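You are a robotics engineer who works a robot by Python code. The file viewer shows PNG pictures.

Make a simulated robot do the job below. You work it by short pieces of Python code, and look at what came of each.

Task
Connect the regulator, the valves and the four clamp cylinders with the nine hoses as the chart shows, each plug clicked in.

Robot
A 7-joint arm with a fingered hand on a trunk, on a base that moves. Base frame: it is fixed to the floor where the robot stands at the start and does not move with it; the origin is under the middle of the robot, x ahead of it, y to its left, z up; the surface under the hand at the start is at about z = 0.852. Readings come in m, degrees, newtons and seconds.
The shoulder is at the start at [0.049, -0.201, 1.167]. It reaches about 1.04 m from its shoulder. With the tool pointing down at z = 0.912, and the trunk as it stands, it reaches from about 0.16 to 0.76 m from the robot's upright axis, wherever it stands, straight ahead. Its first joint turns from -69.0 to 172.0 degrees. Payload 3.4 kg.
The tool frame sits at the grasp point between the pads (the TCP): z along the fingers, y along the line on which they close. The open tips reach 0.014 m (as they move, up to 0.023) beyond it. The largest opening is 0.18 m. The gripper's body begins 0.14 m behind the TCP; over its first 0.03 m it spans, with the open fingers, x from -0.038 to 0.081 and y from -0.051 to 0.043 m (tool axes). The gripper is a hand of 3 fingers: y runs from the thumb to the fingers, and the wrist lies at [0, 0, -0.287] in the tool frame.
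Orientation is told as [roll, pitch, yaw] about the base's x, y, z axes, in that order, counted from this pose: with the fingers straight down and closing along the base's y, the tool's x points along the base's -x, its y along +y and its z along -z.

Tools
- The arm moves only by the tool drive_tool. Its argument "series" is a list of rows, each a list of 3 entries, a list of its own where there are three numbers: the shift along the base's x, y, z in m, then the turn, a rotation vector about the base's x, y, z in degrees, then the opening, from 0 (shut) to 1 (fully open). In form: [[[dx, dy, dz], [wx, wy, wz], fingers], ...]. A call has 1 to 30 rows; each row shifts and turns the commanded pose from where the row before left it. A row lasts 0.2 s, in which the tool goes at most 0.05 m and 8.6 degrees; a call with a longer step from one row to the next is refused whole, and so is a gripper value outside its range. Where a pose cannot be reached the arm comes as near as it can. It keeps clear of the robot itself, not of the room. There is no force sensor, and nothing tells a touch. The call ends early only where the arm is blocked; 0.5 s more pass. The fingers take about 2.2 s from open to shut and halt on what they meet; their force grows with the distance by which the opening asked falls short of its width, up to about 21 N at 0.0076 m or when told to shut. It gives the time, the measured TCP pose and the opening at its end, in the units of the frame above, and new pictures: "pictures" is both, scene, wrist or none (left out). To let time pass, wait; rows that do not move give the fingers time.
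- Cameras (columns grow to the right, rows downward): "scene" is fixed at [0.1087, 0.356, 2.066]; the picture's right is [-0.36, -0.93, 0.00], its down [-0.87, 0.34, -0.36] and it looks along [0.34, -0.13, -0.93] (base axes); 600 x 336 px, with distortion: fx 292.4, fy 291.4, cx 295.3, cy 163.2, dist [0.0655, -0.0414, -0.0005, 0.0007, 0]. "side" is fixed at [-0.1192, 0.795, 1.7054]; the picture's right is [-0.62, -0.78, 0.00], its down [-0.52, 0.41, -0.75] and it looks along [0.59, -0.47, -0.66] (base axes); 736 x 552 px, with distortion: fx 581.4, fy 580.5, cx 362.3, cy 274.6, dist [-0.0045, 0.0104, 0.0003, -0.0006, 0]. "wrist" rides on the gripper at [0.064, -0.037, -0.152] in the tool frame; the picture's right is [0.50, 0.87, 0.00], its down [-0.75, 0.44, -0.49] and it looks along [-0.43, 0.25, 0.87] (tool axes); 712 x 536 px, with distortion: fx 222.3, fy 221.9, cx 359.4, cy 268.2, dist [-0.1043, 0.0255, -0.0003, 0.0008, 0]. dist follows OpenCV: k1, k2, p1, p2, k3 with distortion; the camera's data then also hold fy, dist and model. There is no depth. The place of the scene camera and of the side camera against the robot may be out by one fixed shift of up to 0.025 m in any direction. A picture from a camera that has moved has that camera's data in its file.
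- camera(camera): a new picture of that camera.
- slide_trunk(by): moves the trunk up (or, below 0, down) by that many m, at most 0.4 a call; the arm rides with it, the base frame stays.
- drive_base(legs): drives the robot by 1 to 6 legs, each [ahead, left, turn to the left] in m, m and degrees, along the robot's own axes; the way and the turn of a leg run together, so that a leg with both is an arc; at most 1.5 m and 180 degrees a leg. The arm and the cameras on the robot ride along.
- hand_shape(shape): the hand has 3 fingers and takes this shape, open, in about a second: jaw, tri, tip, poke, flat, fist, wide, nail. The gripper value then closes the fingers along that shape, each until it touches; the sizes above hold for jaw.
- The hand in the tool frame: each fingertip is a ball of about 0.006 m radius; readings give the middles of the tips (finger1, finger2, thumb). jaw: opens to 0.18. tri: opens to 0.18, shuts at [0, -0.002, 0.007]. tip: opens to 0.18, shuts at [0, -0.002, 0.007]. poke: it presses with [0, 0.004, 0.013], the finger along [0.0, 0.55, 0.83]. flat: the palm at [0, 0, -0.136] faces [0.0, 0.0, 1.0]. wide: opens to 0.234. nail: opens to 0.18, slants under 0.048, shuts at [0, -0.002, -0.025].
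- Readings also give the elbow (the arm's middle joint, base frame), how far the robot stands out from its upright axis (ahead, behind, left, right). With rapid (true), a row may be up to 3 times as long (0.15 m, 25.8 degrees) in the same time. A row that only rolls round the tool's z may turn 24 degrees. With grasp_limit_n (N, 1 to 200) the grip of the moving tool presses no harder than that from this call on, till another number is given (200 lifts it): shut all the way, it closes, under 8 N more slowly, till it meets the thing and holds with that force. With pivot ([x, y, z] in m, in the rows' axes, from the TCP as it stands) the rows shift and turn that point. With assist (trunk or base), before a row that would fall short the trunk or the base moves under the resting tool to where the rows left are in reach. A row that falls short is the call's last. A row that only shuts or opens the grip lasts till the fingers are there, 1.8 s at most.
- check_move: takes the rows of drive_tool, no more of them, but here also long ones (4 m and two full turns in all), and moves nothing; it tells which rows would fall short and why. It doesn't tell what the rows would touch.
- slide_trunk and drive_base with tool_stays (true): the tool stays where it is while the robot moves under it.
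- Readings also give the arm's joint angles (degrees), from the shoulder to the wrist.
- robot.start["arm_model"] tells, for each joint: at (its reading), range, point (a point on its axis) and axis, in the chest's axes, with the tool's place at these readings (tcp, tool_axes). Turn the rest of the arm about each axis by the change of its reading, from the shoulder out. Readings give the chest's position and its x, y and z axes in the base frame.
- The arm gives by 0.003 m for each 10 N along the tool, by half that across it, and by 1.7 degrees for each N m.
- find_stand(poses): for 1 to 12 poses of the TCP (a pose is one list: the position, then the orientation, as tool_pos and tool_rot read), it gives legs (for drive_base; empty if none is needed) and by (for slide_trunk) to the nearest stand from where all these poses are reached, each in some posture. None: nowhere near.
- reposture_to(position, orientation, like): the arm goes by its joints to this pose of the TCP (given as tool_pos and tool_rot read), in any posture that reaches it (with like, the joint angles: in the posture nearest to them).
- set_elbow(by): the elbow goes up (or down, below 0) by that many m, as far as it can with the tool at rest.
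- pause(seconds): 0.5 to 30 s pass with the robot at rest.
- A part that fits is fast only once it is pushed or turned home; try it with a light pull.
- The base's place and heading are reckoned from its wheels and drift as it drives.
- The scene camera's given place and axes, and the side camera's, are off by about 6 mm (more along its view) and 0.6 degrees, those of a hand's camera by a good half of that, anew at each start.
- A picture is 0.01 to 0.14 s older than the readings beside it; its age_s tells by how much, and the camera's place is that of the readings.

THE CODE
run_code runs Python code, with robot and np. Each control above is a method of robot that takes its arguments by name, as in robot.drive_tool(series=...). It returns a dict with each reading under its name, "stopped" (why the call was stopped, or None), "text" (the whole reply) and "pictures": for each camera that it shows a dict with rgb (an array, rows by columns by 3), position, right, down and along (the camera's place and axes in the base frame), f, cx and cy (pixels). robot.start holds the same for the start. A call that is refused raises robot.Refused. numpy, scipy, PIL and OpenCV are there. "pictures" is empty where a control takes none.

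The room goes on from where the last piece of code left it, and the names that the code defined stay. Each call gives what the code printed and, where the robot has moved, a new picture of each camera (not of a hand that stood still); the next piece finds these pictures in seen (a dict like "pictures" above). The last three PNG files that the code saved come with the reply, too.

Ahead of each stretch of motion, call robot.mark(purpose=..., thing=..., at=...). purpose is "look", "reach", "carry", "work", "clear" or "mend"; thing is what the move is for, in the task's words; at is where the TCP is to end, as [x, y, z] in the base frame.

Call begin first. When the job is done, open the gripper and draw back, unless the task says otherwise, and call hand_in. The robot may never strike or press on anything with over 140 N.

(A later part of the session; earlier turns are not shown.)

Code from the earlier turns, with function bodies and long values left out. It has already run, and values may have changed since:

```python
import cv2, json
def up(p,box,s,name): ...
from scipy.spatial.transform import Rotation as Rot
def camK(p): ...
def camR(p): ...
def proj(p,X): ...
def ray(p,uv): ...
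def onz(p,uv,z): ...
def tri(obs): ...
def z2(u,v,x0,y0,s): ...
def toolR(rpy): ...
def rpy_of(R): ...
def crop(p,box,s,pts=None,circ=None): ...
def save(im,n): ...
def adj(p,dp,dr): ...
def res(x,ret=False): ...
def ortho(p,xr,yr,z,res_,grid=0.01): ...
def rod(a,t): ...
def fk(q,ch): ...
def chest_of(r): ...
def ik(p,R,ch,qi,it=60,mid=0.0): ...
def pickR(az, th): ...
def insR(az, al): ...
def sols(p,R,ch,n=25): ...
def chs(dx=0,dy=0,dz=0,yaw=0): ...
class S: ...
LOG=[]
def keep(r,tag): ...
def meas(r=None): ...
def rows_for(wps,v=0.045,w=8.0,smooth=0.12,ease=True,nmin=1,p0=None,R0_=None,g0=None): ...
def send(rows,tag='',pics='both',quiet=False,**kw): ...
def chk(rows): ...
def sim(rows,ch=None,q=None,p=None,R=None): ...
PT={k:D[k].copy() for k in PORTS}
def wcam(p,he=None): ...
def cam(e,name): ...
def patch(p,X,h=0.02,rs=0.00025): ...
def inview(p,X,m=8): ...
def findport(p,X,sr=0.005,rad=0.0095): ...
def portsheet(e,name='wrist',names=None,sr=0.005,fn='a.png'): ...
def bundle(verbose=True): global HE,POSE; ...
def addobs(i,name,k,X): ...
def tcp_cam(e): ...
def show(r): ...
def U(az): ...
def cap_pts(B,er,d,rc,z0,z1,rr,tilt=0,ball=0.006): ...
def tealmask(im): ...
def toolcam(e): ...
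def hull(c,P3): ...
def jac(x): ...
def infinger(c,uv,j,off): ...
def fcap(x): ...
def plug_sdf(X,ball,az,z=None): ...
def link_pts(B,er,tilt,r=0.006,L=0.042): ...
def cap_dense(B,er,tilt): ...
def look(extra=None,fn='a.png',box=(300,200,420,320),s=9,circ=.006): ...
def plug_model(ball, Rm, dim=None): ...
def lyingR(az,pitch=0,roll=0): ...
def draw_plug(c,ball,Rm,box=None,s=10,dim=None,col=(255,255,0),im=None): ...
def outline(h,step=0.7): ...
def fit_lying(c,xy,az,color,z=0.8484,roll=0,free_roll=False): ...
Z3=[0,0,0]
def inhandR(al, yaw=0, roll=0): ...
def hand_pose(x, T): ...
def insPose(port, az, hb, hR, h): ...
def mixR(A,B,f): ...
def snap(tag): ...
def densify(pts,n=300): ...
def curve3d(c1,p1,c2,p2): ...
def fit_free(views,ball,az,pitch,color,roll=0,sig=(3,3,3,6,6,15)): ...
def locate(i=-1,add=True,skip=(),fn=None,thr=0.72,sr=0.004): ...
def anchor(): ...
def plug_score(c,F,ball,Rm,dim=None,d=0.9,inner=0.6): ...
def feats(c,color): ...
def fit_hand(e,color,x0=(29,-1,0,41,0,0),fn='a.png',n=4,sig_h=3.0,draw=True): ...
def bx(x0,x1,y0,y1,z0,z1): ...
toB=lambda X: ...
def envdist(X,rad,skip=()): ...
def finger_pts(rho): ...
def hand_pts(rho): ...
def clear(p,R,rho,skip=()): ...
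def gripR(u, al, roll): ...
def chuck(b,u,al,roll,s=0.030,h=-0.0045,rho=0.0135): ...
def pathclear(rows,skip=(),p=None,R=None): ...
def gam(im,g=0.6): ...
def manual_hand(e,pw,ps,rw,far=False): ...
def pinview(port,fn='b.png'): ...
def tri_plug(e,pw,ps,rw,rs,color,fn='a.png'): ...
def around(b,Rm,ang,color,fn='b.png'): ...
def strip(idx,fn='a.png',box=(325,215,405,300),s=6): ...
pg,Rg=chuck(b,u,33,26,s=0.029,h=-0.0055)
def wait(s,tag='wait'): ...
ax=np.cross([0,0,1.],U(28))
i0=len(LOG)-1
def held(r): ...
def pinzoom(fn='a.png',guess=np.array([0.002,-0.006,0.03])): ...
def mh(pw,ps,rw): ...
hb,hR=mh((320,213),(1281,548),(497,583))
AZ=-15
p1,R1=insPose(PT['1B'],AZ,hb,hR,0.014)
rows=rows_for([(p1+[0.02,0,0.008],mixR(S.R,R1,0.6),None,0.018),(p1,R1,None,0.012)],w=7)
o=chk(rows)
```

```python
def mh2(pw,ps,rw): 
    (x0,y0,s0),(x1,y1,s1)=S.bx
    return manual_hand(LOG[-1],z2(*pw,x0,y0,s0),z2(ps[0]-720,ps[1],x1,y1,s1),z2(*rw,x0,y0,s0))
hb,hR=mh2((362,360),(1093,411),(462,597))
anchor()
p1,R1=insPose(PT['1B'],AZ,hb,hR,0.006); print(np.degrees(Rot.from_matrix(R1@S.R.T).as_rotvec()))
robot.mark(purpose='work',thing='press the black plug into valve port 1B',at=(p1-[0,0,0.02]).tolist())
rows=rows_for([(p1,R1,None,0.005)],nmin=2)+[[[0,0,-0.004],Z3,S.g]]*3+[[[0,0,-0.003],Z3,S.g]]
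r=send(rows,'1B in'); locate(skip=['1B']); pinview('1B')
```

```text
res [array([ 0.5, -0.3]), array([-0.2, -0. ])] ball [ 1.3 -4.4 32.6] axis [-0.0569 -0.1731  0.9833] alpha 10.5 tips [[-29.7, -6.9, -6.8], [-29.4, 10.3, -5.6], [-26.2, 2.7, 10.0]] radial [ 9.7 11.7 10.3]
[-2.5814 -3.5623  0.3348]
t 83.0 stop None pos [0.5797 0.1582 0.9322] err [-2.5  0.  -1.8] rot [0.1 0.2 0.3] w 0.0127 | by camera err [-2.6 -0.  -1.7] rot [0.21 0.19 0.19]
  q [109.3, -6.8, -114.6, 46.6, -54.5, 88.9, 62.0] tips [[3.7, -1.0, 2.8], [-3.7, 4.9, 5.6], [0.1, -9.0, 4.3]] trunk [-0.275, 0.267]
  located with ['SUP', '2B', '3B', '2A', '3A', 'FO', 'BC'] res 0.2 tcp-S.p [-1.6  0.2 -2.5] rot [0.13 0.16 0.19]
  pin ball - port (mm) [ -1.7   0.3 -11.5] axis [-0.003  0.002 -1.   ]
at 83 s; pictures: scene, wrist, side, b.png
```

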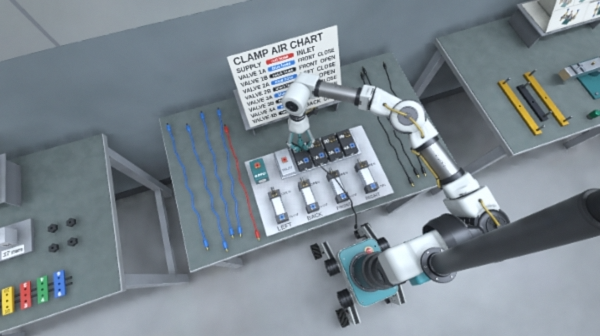

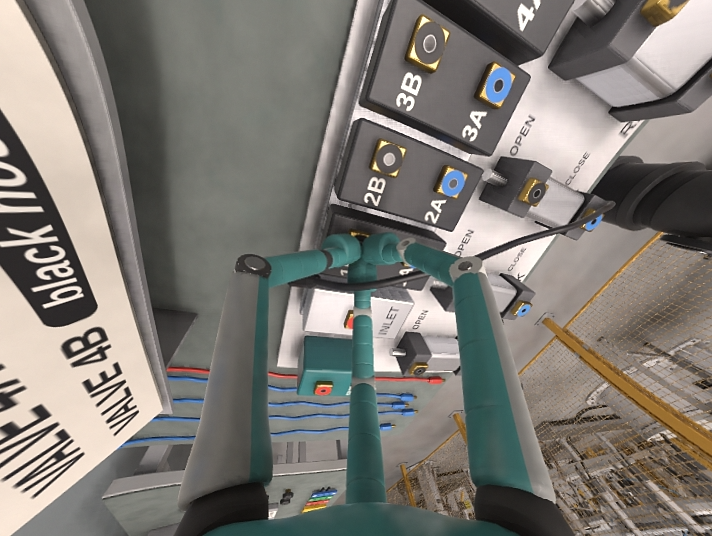

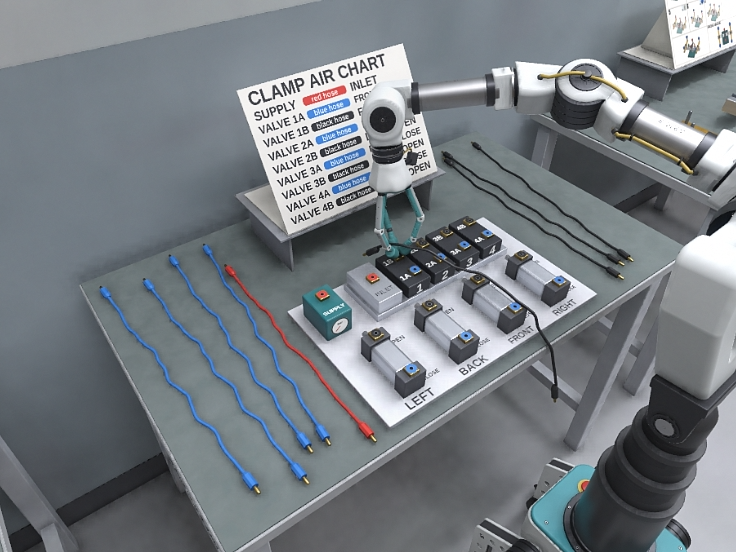

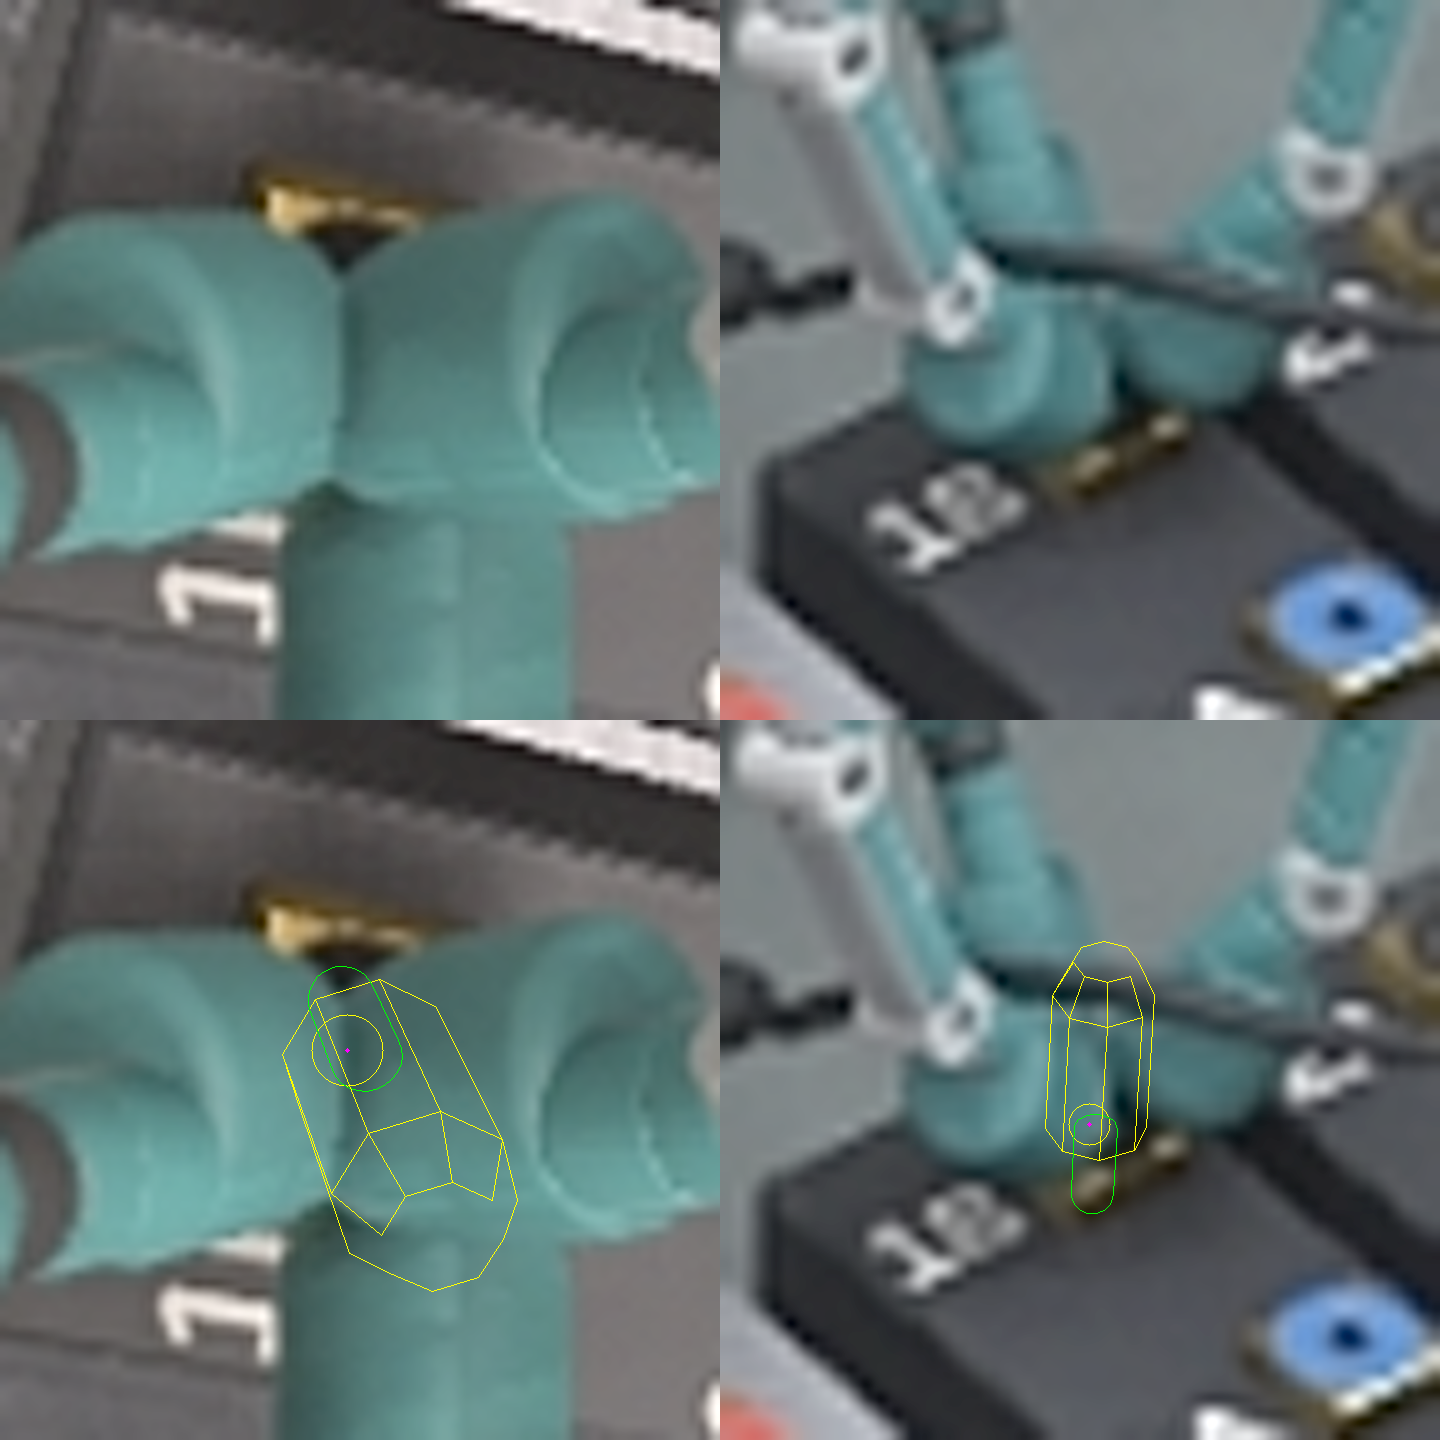

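```python
e=LOG[-1]
print(e['pics']['wrist']['position'],seen['wrist']['position'],e['pics']['wrist']['age_s'])
e2=snap('after miss'); print(e2['pics']['wrist']['position']); locate(add=False)
for i in range(1,len(LOG)):
    r_=LOG[i]['r']; pf,Rf,_,_=fk(np.array(r_['joint angles']),chest_of(r_)); p,R=LOG[i].get('tcp') or tcp_cam(LOG[i])
    print(i,LOG[i]['tag'],r_['chest position'],r_['chest axes'][0][2],r_['chest axes'][1][2],r_['robot x, y, heading'],((pf-p)*1e3).round(1))
save(crop(e2['pics']['side'],(345,200,600,420),5),'a.png'); save(crop(e2['pics']['wrist'],(220,180,520,340),4),'b.png')
```

```text
[0.6274 0.0881 1.0785] [0.6277 0.0879 1.0787] 0.033
[0.6278 0.0878 1.0787]
  located with ['SUP', '2B', '3B', '2A', '3A', 'FO', 'BC', 'FC'] res 0.22 tcp-S.p [-1.1  0.  -2.2] rot [0.19 0.14 0.17]
1 k1f way [0.0334, -0.0043, 1.1685] -0.0991 0.0037 [-0.0015, 0.0013, 0.1] [-4.1  3.6  2.5]
2 k1f pre [0.0334, -0.0053, 1.1694] -0.0986 0.0042 [-0.0014, 0.0013, 0.1] [-3.6  1.9  3.7]
3 k1f low [0.0334, -0.0051, 1.1694] -0.0987 0.004 [-0.0015, 0.0013, 0.1] [-4.7  2.2  3.9]
4 k1f down [0.0323, -0.0032, 1.1694] -0.0977 0.0033 [-0.0015, 0.0013, 0.1] [-4.3  4.5  3.2]
5 k1f settle [0.0331, -0.0038, 1.1702] -0.0984 0.0035 [-0.0015, 0.0012, 0.1] [-4.2  3.   4.1]
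6 k1f ease [0.0345, -0.0054, 1.1692] -0.099 0.0041 [-0.0015, 0.0013, 0.1] [-2.4  0.7  3.1]
7 k1f shut [0.0341, -0.0052, 1.1693] -0.0985 0.0039 [-0.0014, 0.0013, 0.1] [-2.6  0.4  2.5]
8 k1f reopen [0.0331, -0.0043, 1.1697] -0.0994 0.0038 [-0.0015, 0.0013, 0.1] [-4.5  2.8  4.3]
9 k1f pinch [0.0335, -0.0046, 1.1697] -0.0997 0.004 [-0.0015, 0.0013, 0.1] [-3.9  3.   4.5]
10 k1f lift [0.0336, -0.0047, 1.1696] -0.0998 0.0041 [-0.0015, 0.0013, 0.1] [-3.4  1.7  3.9]
11 1B hover [0.0346, -0.0025, 1.1662] -0.1024 0.0028 [-0.0015, 0.0013, 0.1] [-4.1  3.6  3.1]
12 dropped [0.0346, -0.0025, 1.1662] -0.1024 0.0028 [-0.0015, 0.0013, 0.1] [-3.8  3.7  3.7]
13 k1 re pre [0.0339, -0.0026, 1.1696] -0.0986 0.0022 [-0.0015, 0.0013, 0.1] [-3.6  1.8  1.5]
14 k1 re pinch [0.0337, -0.0026, 1.1693] -0.0987 0.0021 [-0.0015, 0.0013, 0.1] [-3.5  1.7  1.8]
15 k1 drawn [0.0327, -0.0028, 1.1695] -0.0973 0.0018 [-0.0015, 0.0013, 0.1] [-3.9  1.2  1. ]
16 k1 squeeze [0.0328, -0.0028, 1.1695] -0.0974 0.0018 [-0.0015, 0.0013, 0.1] [-3.9  2.3  1.7]
17 k1 overhang [0.0321, -0.0017, 1.1705] -0.0977 0.002 [-0.0015, 0.0013, 0.1] [-4.9  4.5  2.3]
18 k1 around [0.0336, -0.0023, 1.1683] -0.1009 0.0026 [-0.0015, 0.0013, 0.1] [-4.8  3.   3.3]
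19 k1 chuck 6N [0.0335, -0.0021, 1.1683] -0.1009 0.0024 [-0.0015, 0.0013, 0.1] [-4.1  3.4  2. ]
20 k1 chuck full [0.0335, -0.0022, 1.1683] -0.1008 0.0025 [-0.0015, 0.0013, 0.1] [-4.1  2.6  3.5]
21 1B hover2 [0.0338, -0.0018, 1.1683] -0.1011 0.0022 [-0.0015, 0.0013, 0.1] [-3.8  3.5  3.1]
22 dropped2 [0.0338, -0.0018, 1.1683] -0.1011 0.0022 [-0.0015, 0.0013, 0.1] [-4.   3.1  3.3]
23 k1 around2 [0.0332, -0.0025, 1.1685] -0.0998 0.0025 [-0.0015, 0.0013, 0.1] [-4.5  2.2  2.1]
24 k1 grip9 [0.0332, -0.0025, 1.1685] -0.0998 0.0025 [-0.0015, 0.0013, 0.1] [-4.7  2.6  1.8]
25 k1 tip [0.0339, -0.0025, 1.1674] -0.101 0.0022 [-0.0015, 0.0013, 0.1] [-5.1  2.2  2. ]
26 k1 fixed [0.0337, -0.0028, 1.1674] -0.1008 0.0025 [-0.0015, 0.0013, 0.1] [-4.7  2.7  1.5]
27 wait [0.0337, -0.0029, 1.1674] -0.1008 0.0025 [-0.0015, 0.0013, 0.1] [-4.3  2.7  2.8]
28 k1 tip [0.0338, -0.0027, 1.1674] -0.1009 0.0024 [-0.0015, 0.0013, 0.1] [-3.9  3.3  1.8]
29 k1 tip [0.0341, -0.0021, 1.1674] -0.1012 0.0019 [-0.0015, 0.0013, 0.1] [-4.4  2.2  2.5]
30 1B hover3 [0.0348, -0.001, 1.1676] -0.1011 0.0012 [-0.0015, 0.0013, 0.1] [-4.   2.6  1.6]
31 1B in [0.0336, -0.0018, 1.1694] -0.0988 0.0012 [-0.0016, 0.0014, 0.1] [-3.8  1.9  1.8]
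32 after miss [0.0336, -0.0018, 1.1694] -0.0988 0.0012 [-0.0016, 0.0014, 0.1] [-4.3  2.1  1.5]
at 87 s; pictures: a.png, b.png
```

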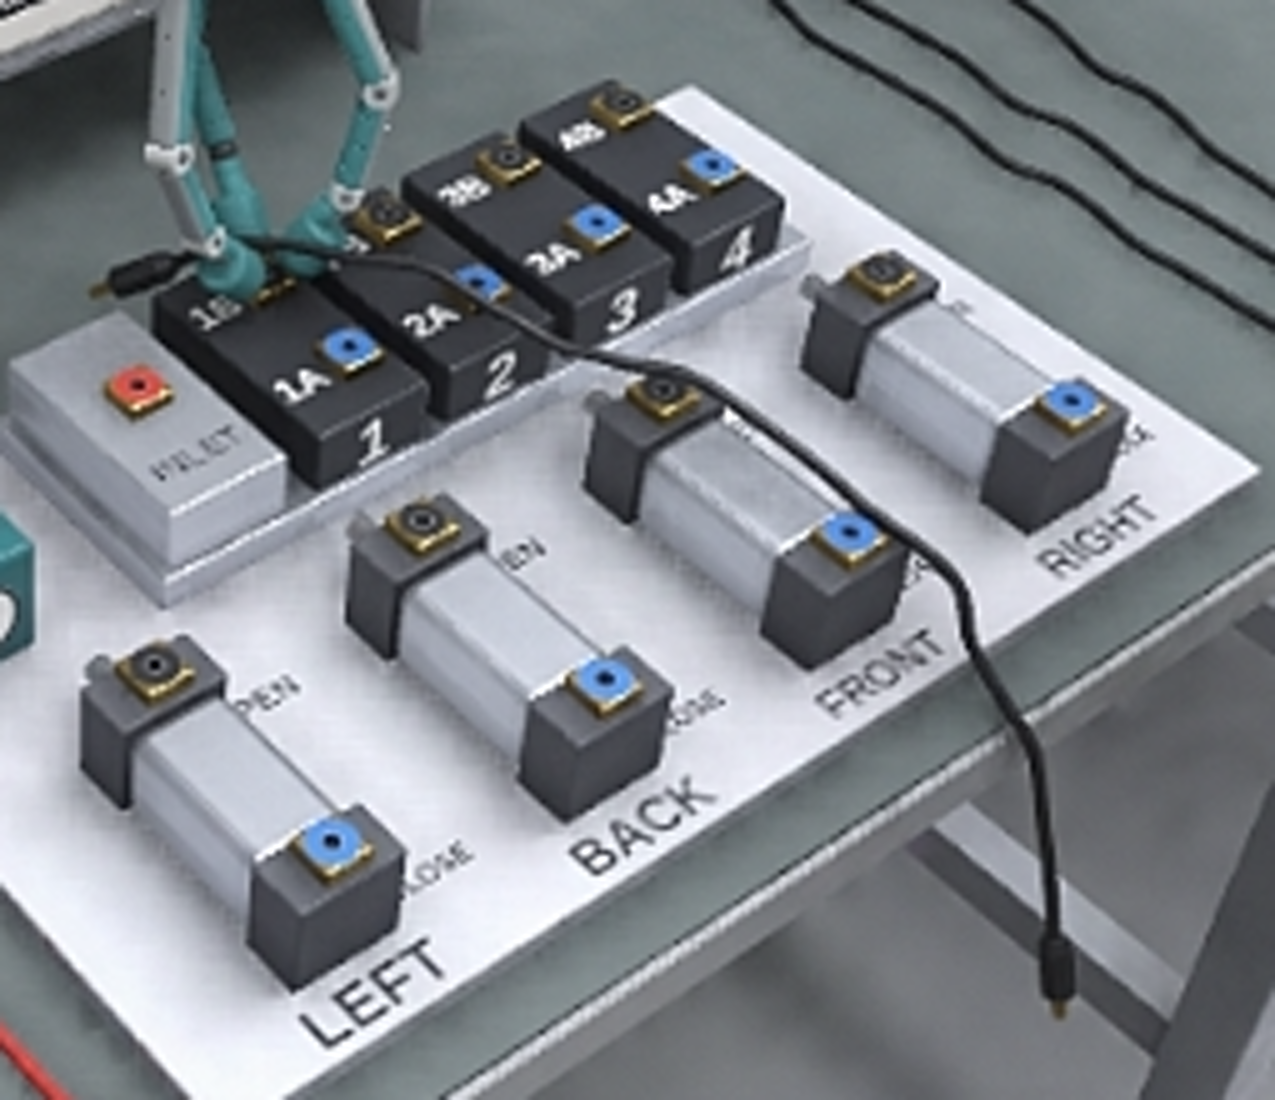

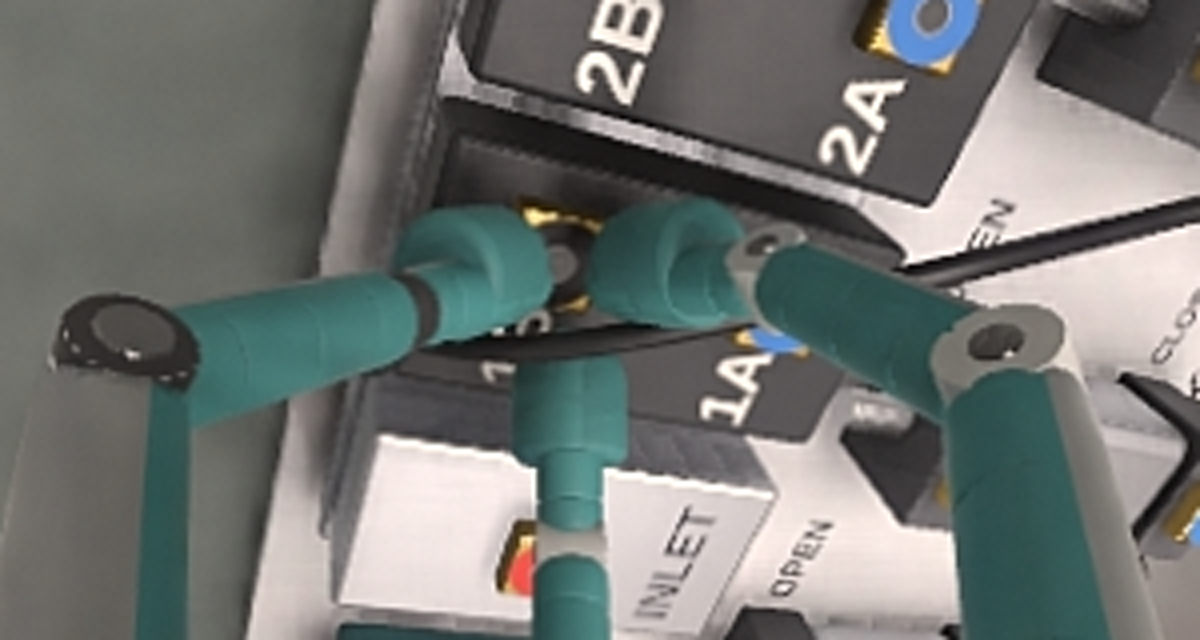

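```python
S.p=S.p+np.array([-0.0003,0.0002,-0.0003])
robot.mark(purpose='mend',thing='dropped plug of the first black hose',at=[0.63,0.175,0.925])
Rn=mixR(S.R,Rg,0.35)
rows=[[[0,0,0.002],Z3,0.025]]+rows_for([(np.array([0.632,0.172,0.928]),Rn,0.025,0.012)],p0=S.p+[0,0,0.002],g0=0.025)
pathclear(rows)
r=send(rows,'k1 cradle'); locate()
save(np.hstack([gam(crop(LOG[-1]['pics']['wrist'],(270,200,420,320),6)),gam(crop(LOG[-1]['pics']['side'],(345,215,420,275),12))]),'a.png')
```

```text
least clearance 10.1 mm ('p1B', 48) row 0 of 7
t 89.5 stop None pos [0.6297 0.1707 0.9285] err [-2.3 -1.3  0.5] rot [ 0.2 -0.   0.2] w 0.0040 | by camera err [-2.3 -0.9  1.2] rot [0.32 0.06 0.24]
  q [110.6, -0.2, -112.3, 57.2, -62.2, 72.0, 57.7] tips [[4.8, 2.0, 7.4], [-6.4, 5.5, 7.3], [0.1, -7.3, 6.7]] trunk [-0.275, 0.267]
  located with ['SUP', 'INL', '2B', '3B', '2A', '3A', 'BO', 'FO', 'BC'] res 0.27 tcp-S.p [-1.4 -0.4 -0.1] rot [0.29 0.05 0.18]
at 90 s; pictures: scene, wrist, side, a.png
```

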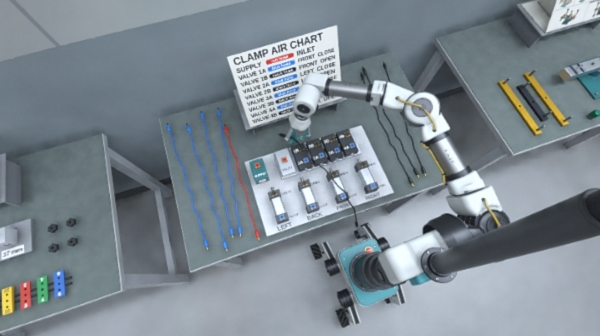

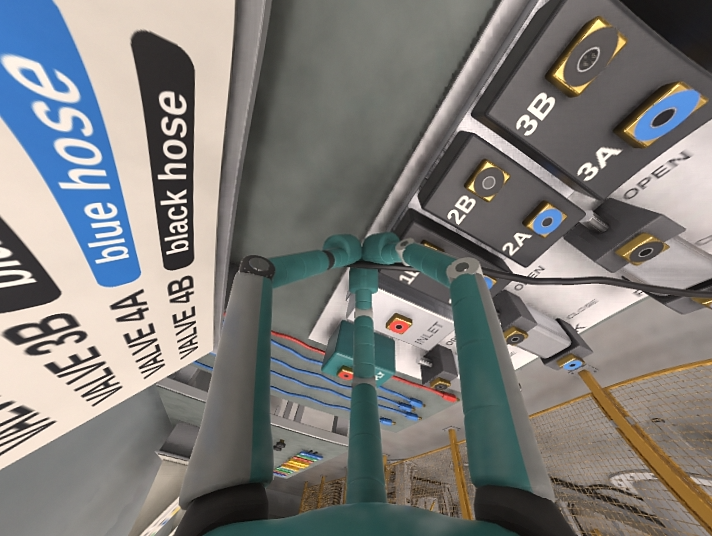

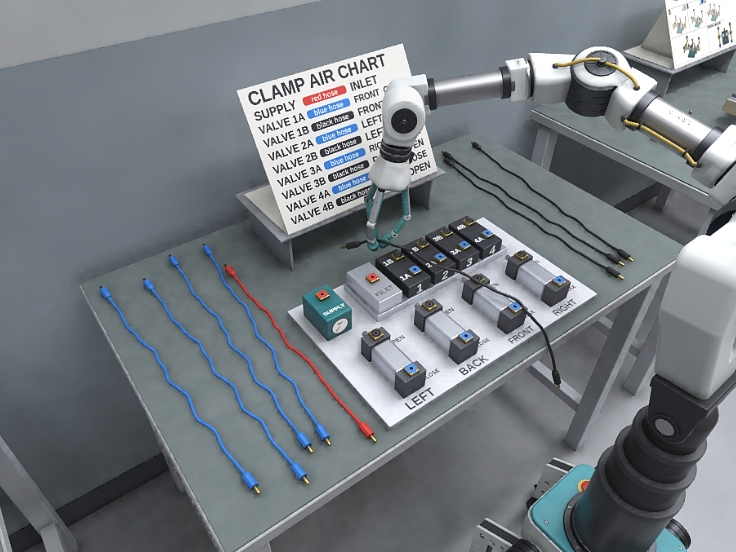

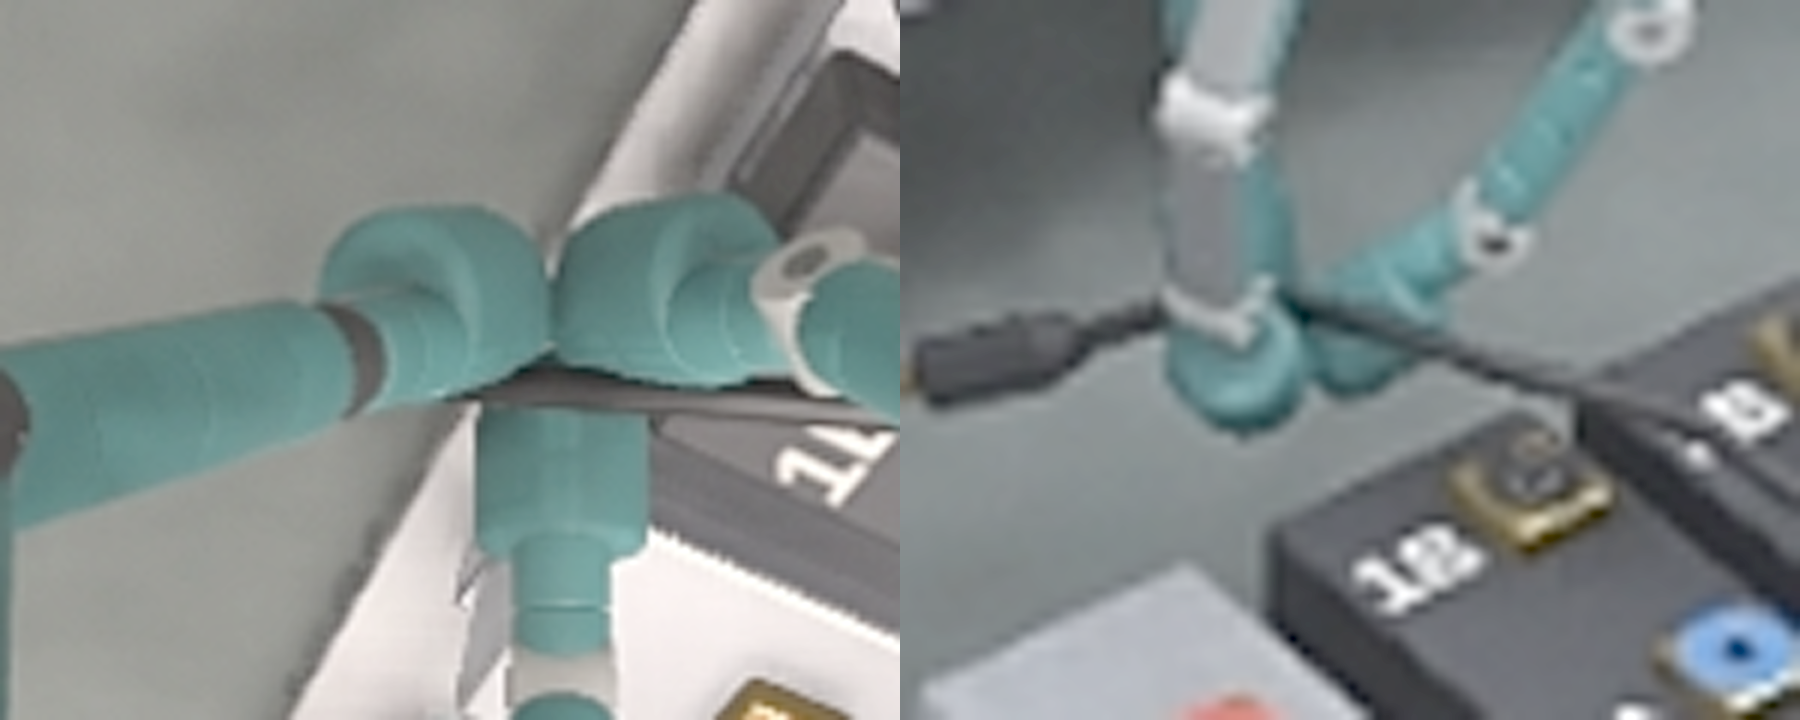

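```python
e=LOG[-1]
save(e['pics']['side']['rgb'],'a.png'); save(e['pics']['wrist']['rgb'],'b.png'); save(cv2.resize(e['pics']['scene']['rgb'],None,fx=2,fy=2,interpolation=cv2.INTER_CUBIC),'c.png')
```

```text
at 90 s; pictures: a.png, b.png, c.png
```

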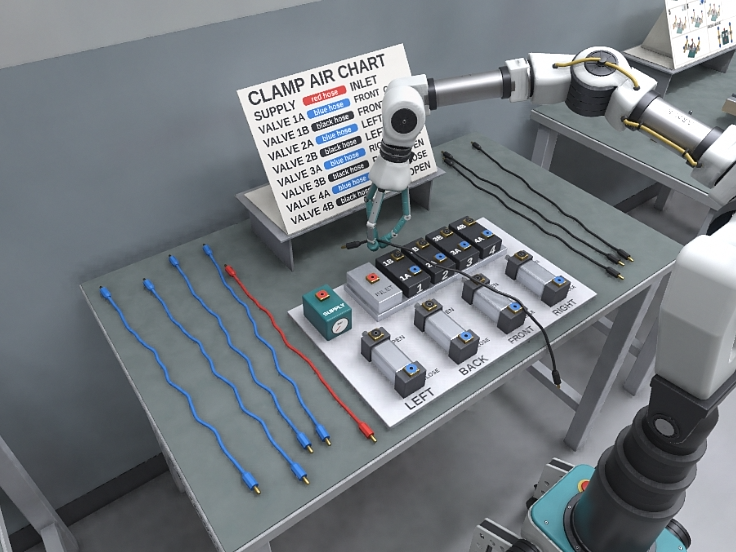

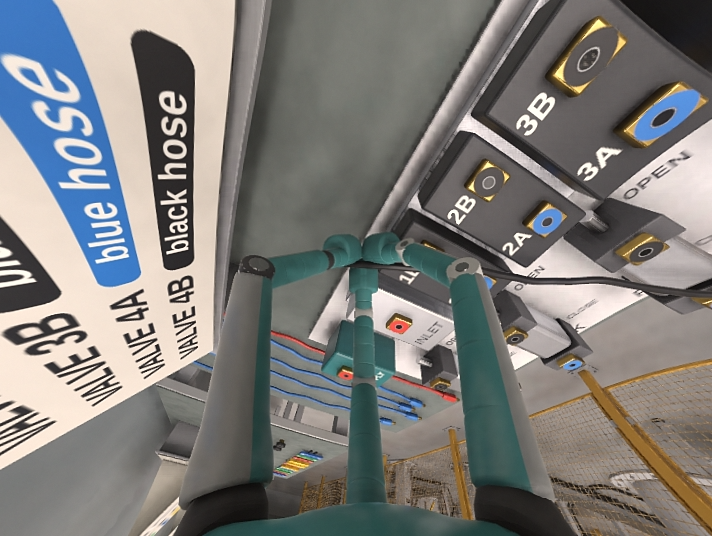

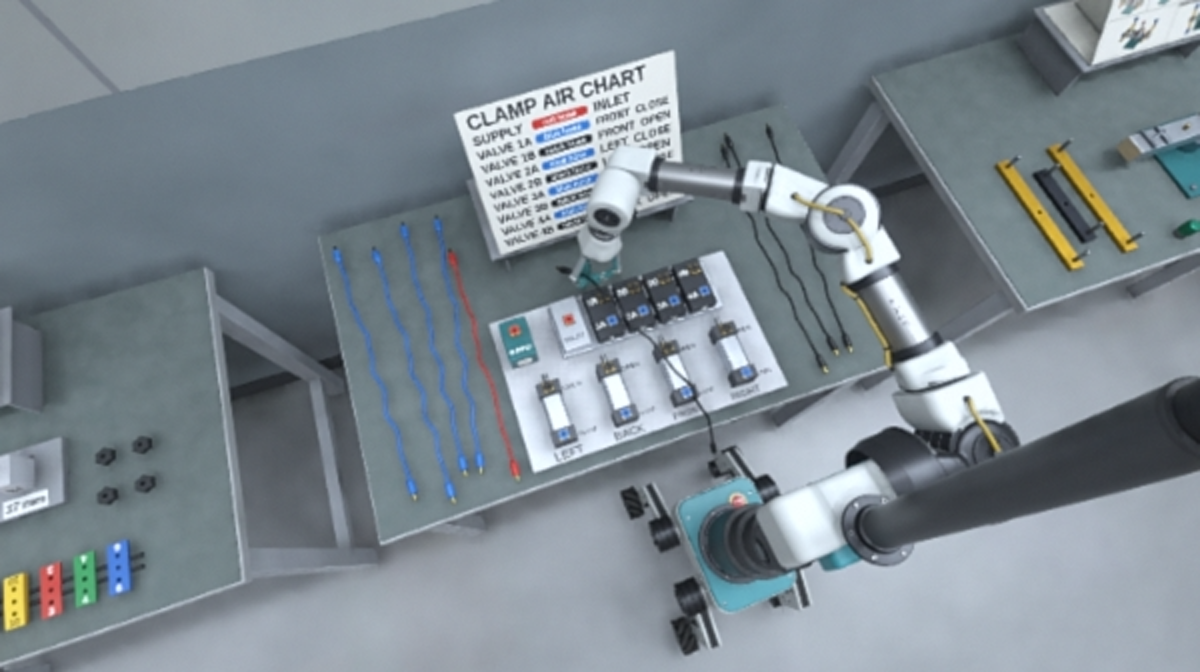

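```python
e=LOG[-1]
print(S.p,S.R.round(3),S.g)
cs=cam(e,'side'); cc=cam(e,'scene')
A=gam(crop(cs,(330,215,420,285),10)); B=gam(crop(cc,(265,120,325,170),14))
save(A,'a.png'); save(B,'b.png')
p,R=tcp_cam(e); print(np.array(e['r']['fingertips'])@R.T+p)
```

```text
[0.632 0.172 0.928] [[-0.108 -0.993  0.052]
 [-0.983  0.115  0.141]
 [-0.146 -0.036 -0.989]] 0.025
[[0.6276 0.1677 0.9211]
 [0.6253 0.1791 0.9228]
 [0.6373 0.1712 0.9228]]
at 90 s; pictures: a.png, b.png
```

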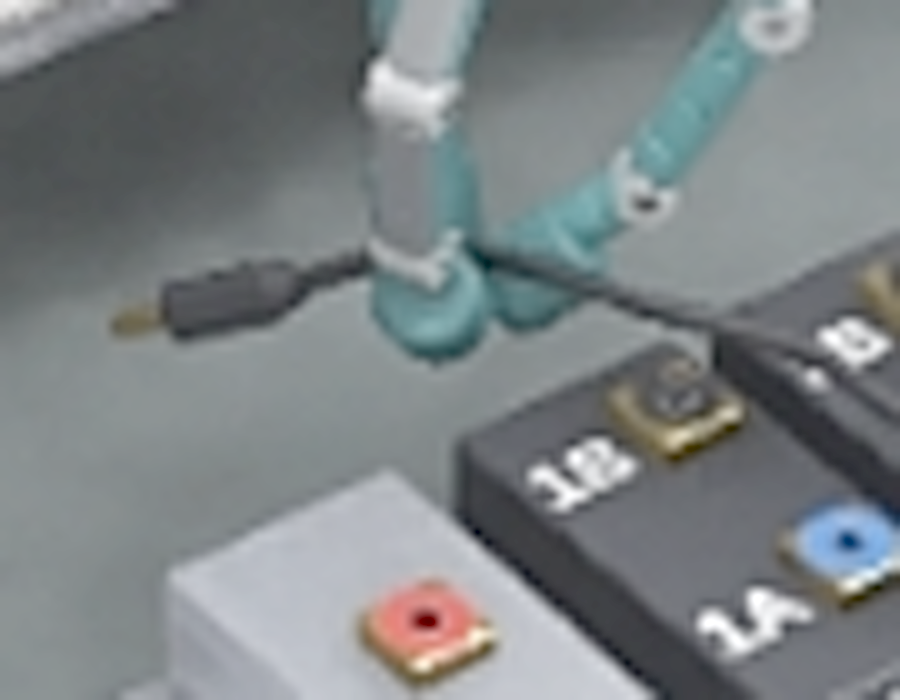

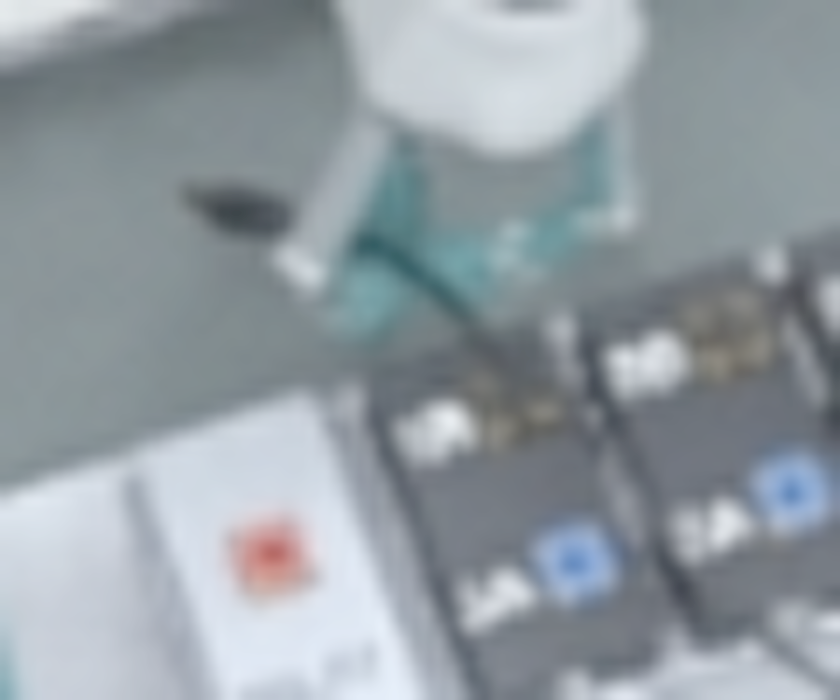

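```python
for a,b in [((128,321),(190,196)),((305,280),(292,218))]:
    print(tri([(cs,z2(*a,330,215,10)),(cc,z2(*b,265,120,14))]))
save(gam(ortho(cc,(0.15,0.75),(-0.15,0.35),0.905,0.0006,0.05)),'a.png')
save(gam(ortho(cs,(0.15,0.75),(-0.15,0.35),0.905,0.0006,0.05)),'b.png')
```

```text
(array([0.687 , 0.2213, 0.8964]), [array([-0.2, -0.1]), array([0.1, 0. ])])
(array([0.6587, 0.1958, 0.9138]), [array([-0.7, -0.3]), array([0.3, 0.2])])
at 90 s; pictures: a.png, b.png
```

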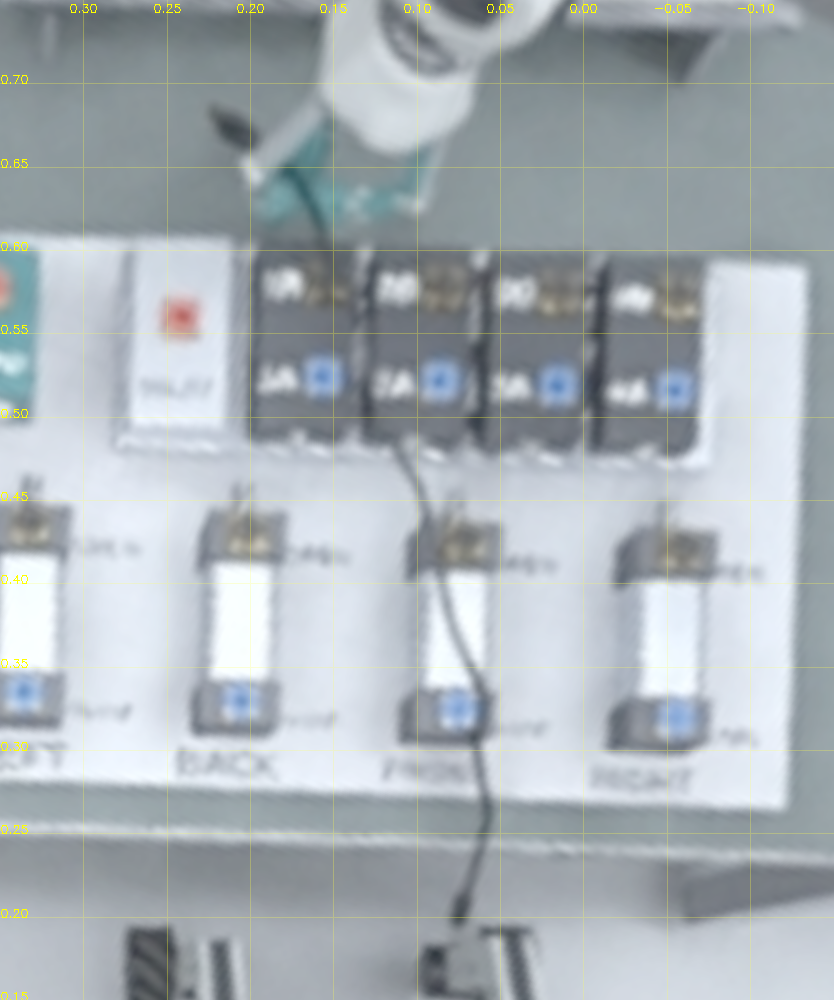

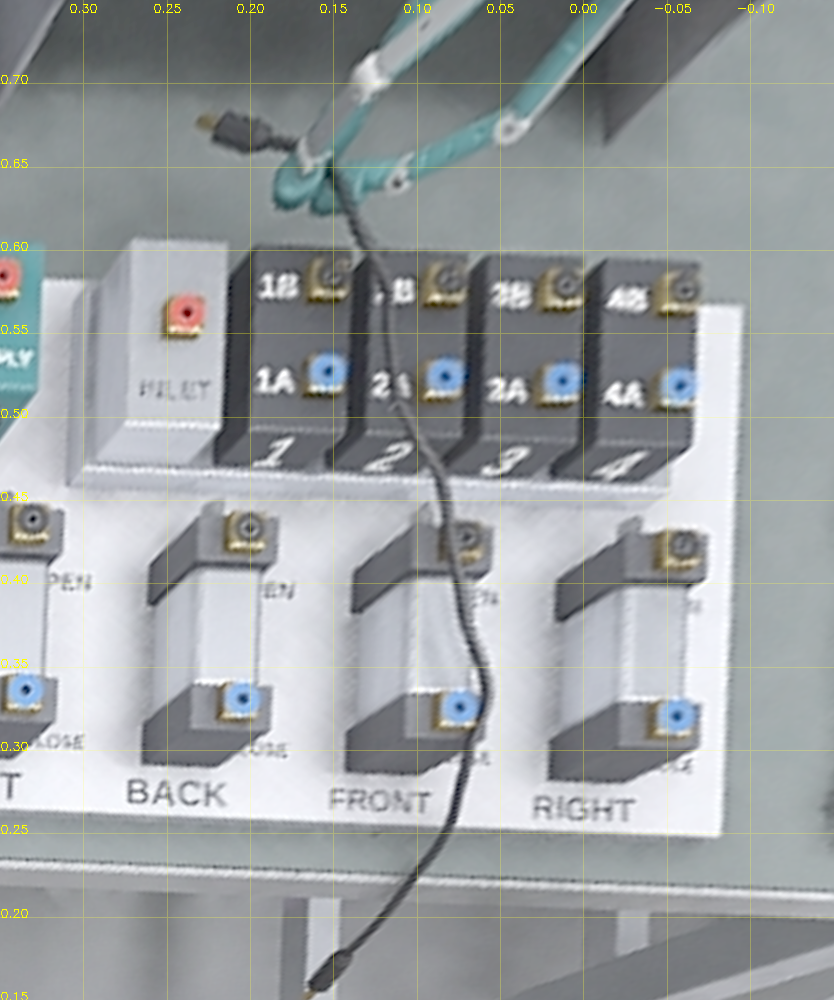

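```python
robot.mark(purpose='mend',thing='black hose 1B-FRONT OPEN',at=[0.632,0.122,0.925])
R1=pickR(5,10); R2=pickR(15,22)
rows=rows_for([([0.626,0.125,0.922],R1,0.025,0.02)],ease=False)
rows2=rows_for([([0.630,0.124,0.922],R2,0.16)],w=5,p0=np.array([0.626,0.125,0.922]),R0_=R1,nmin=3)
pathclear(rows+rows2); sim(rows+rows2)
r=send(rows+rows2+[[[0,0,0],[0,0,0],0.16]]*2,'release k1')
locate()
e=LOG[-1]
save(gam(crop(cam(e,'side'),(330,205,420,275),10)),'a.png'); save(gam(crop(e['cam'],(290,190,430,330),6)),'b.png')
```

```text
least clearance 10.1 mm ('valve1', 26) row 7 of 8
sim n 8 q [ 117.    8. -114.   81.  -84.   61.   58.] worst 0.0 margin 24 elbow [ 0.41 -0.23  1.29]
t 91.9 stop None pos [0.6284 0.1228 0.9223] err [-1.6 -1.2  0.3] rot [ 0.2 -0.3  0.3] w 0.0290 | by camera err [-1.3 -1.   0.7] rot [ 0.29 -0.13  0.18]
  q [119.0, 7.2, -116.8, 82.3, -82.2, 58.5, 58.2] tips [[17.9, 9.8, 7.0], [-17.9, 9.5, 7.6], [0.1, -20.5, 6.9]] trunk [-0.275, 0.267]
  located with ['SUP', 'INL', '2B', '3B', '1A', '3A', 'BO', 'FO'] res 0.27 tcp-S.p [-1.3 -0.1  0.1] rot [ 0.26 -0.09  0.1 ]
at 92 s; pictures: scene, wrist, side, a.png, b.png
```

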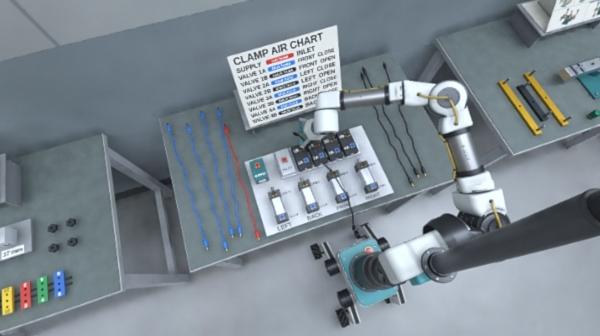

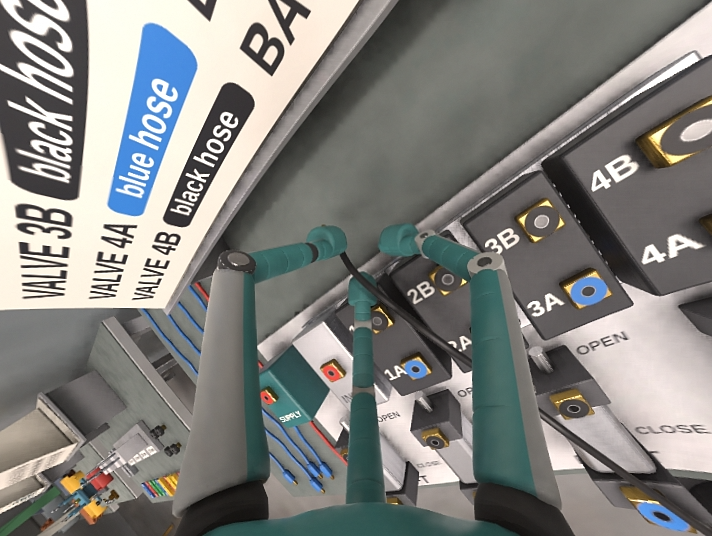

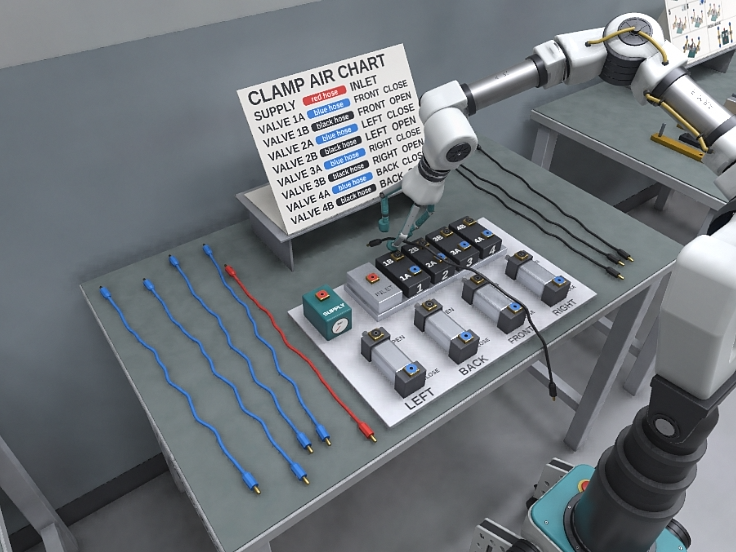

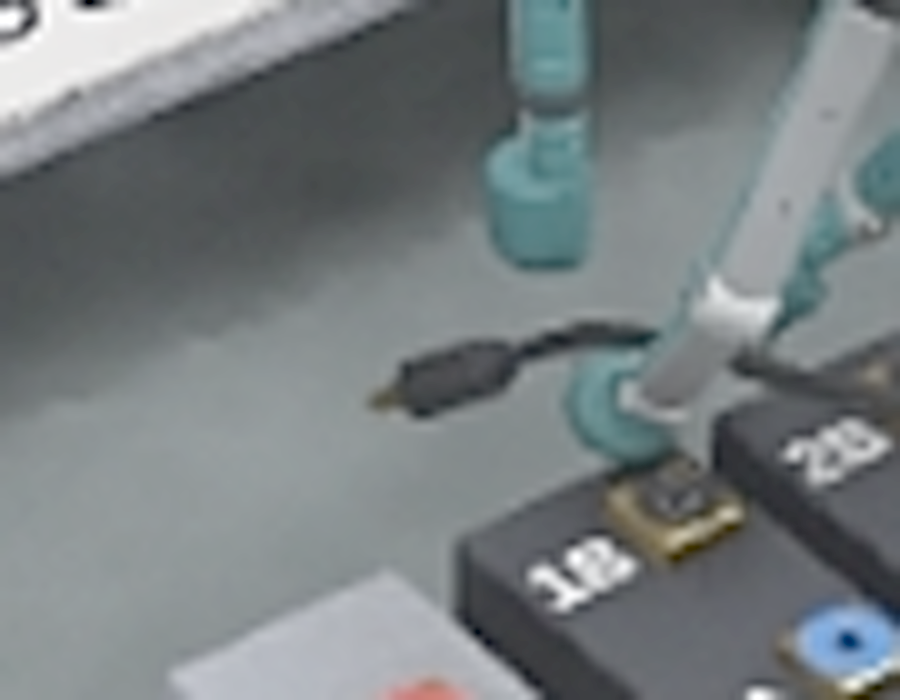

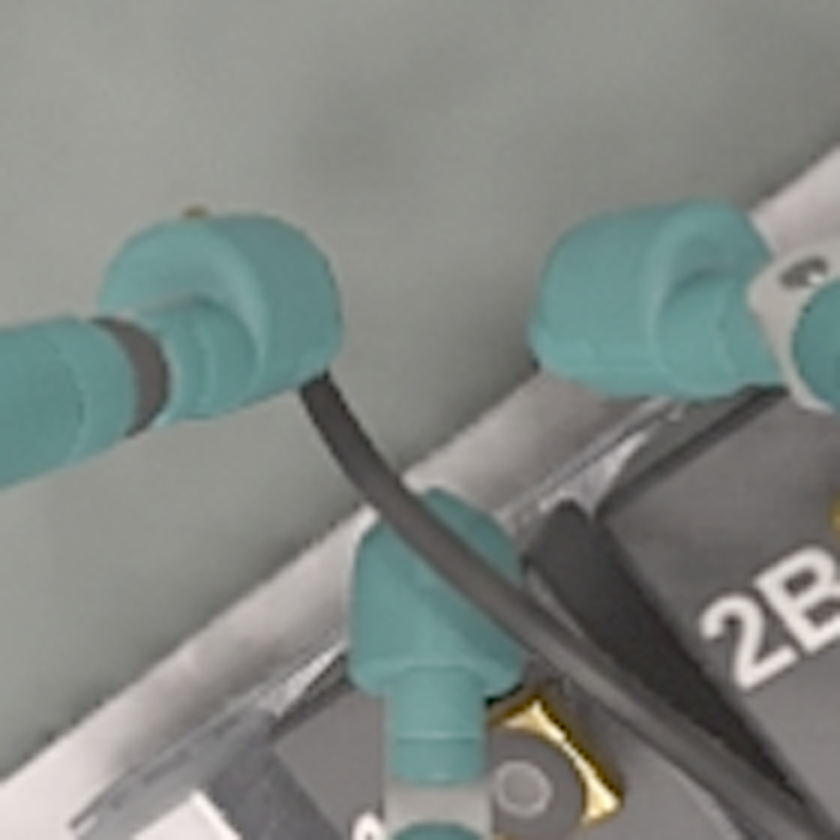

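```python
e=LOG[-1]; cw=e['cam']; cs=cam(e,'side'); cc=cam(e,'scene')
A,ra=tri([(cw,z2(197,220,290,190,6)),(cs,z2(381,400,330,205,10))]); print(A,ra)
hw=[z2(*q,290,190,6) for q in [(313,378),(350,455),(420,530),(520,612),(640,715),(780,830)]]
hs=[z2(*q,330,205,10) for q in [(520,352),(590,332),(660,338),(745,360),(800,380),(880,395)]]
print(curve3d(cw,hw,cs,hs)[::4])
p,R=e['tcp']; print(np.array(e['r']['fingertips'])@R.T+p)
save(gam(crop(cc,(275,115,335,165),14)),'a.png')
```

```text
[0.6815 0.1544 0.8729] [array([0.5, 0.2]), array([-0.2, -0.1])]
[[0.6455 0.1416 0.9037]
 [0.6357 0.1401 0.9125]
 [0.6265 0.1376 0.918 ]
 [0.6177 0.1347 0.9213]
 [0.6094 0.1318 0.9234]
 [0.6013 0.1292 0.925 ]
 [0.5932 0.127  0.9262]
 [0.5852 0.1251 0.9272]
 [0.5773 0.1232 0.9281]
 [0.5697 0.121  0.9293]]
[[0.6272 0.1049 0.9119]
 [0.6183 0.1396 0.9116]
 [0.6496 0.1294 0.9235]]
at 92 s; pictures: a.png
```

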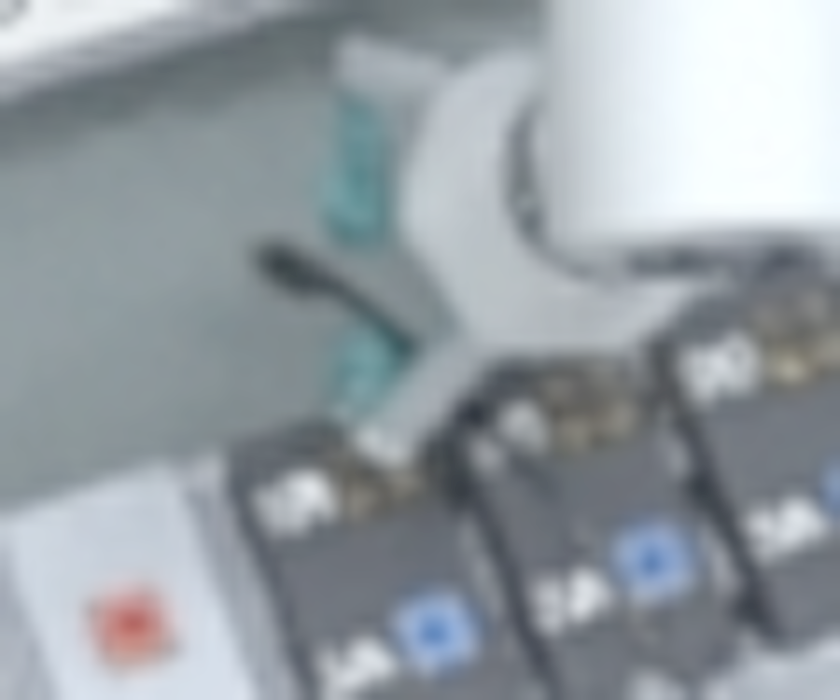

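```python
anchor()
robot.mark(purpose='reach',thing='plug of black hose for 1B',at=[0.648,0.142,0.898])
rows=rows_for([([0.640,0.128,0.908],pickR(16,18),0.17,0.012),([0.649,0.141,0.900],pickR(18,16),0.17,0.012)])
pathclear(rows)
r=send(rows+[[[0,0,0],[0,0,0],0.17]]*2,'pre chuck k1')
locate()
e=LOG[-1]
save(gam(crop(cam(e,'side'),(330,205,420,275),10)),'a.png'); save(gam(crop(e['cam'],(290,190,430,330),6)),'b.png')
```

```text
least clearance 6.5 mm ('valve1', 29) row 2 of 5
t 93.9 stop None pos [0.6479 0.1399 0.8992] err [-1.1 -1.1 -0.8] rot [0.  0.2 0.3] w 0.0313 | by camera err [-1.1 -2.1  0.2] rot [0.12 0.29 0.2 ]
  q [112.8, 3.4, -115.2, 69.4, -76.1, 63.0, 44.5] tips [[17.9, 9.8, 7.0], [-19.5, 11.6, 7.2], [0.6, -21.8, 6.7]] trunk [-0.275, 0.267]
  located with ['INL', '1B', '3B', '1A', '3A', 'BO', 'FO'] res 0.12 tcp-S.p [-0.2 -1.2 -0.7] rot [0.16 0.2  0.21]
at 94 s; pictures: scene, wrist, side, a.png, b.png
```

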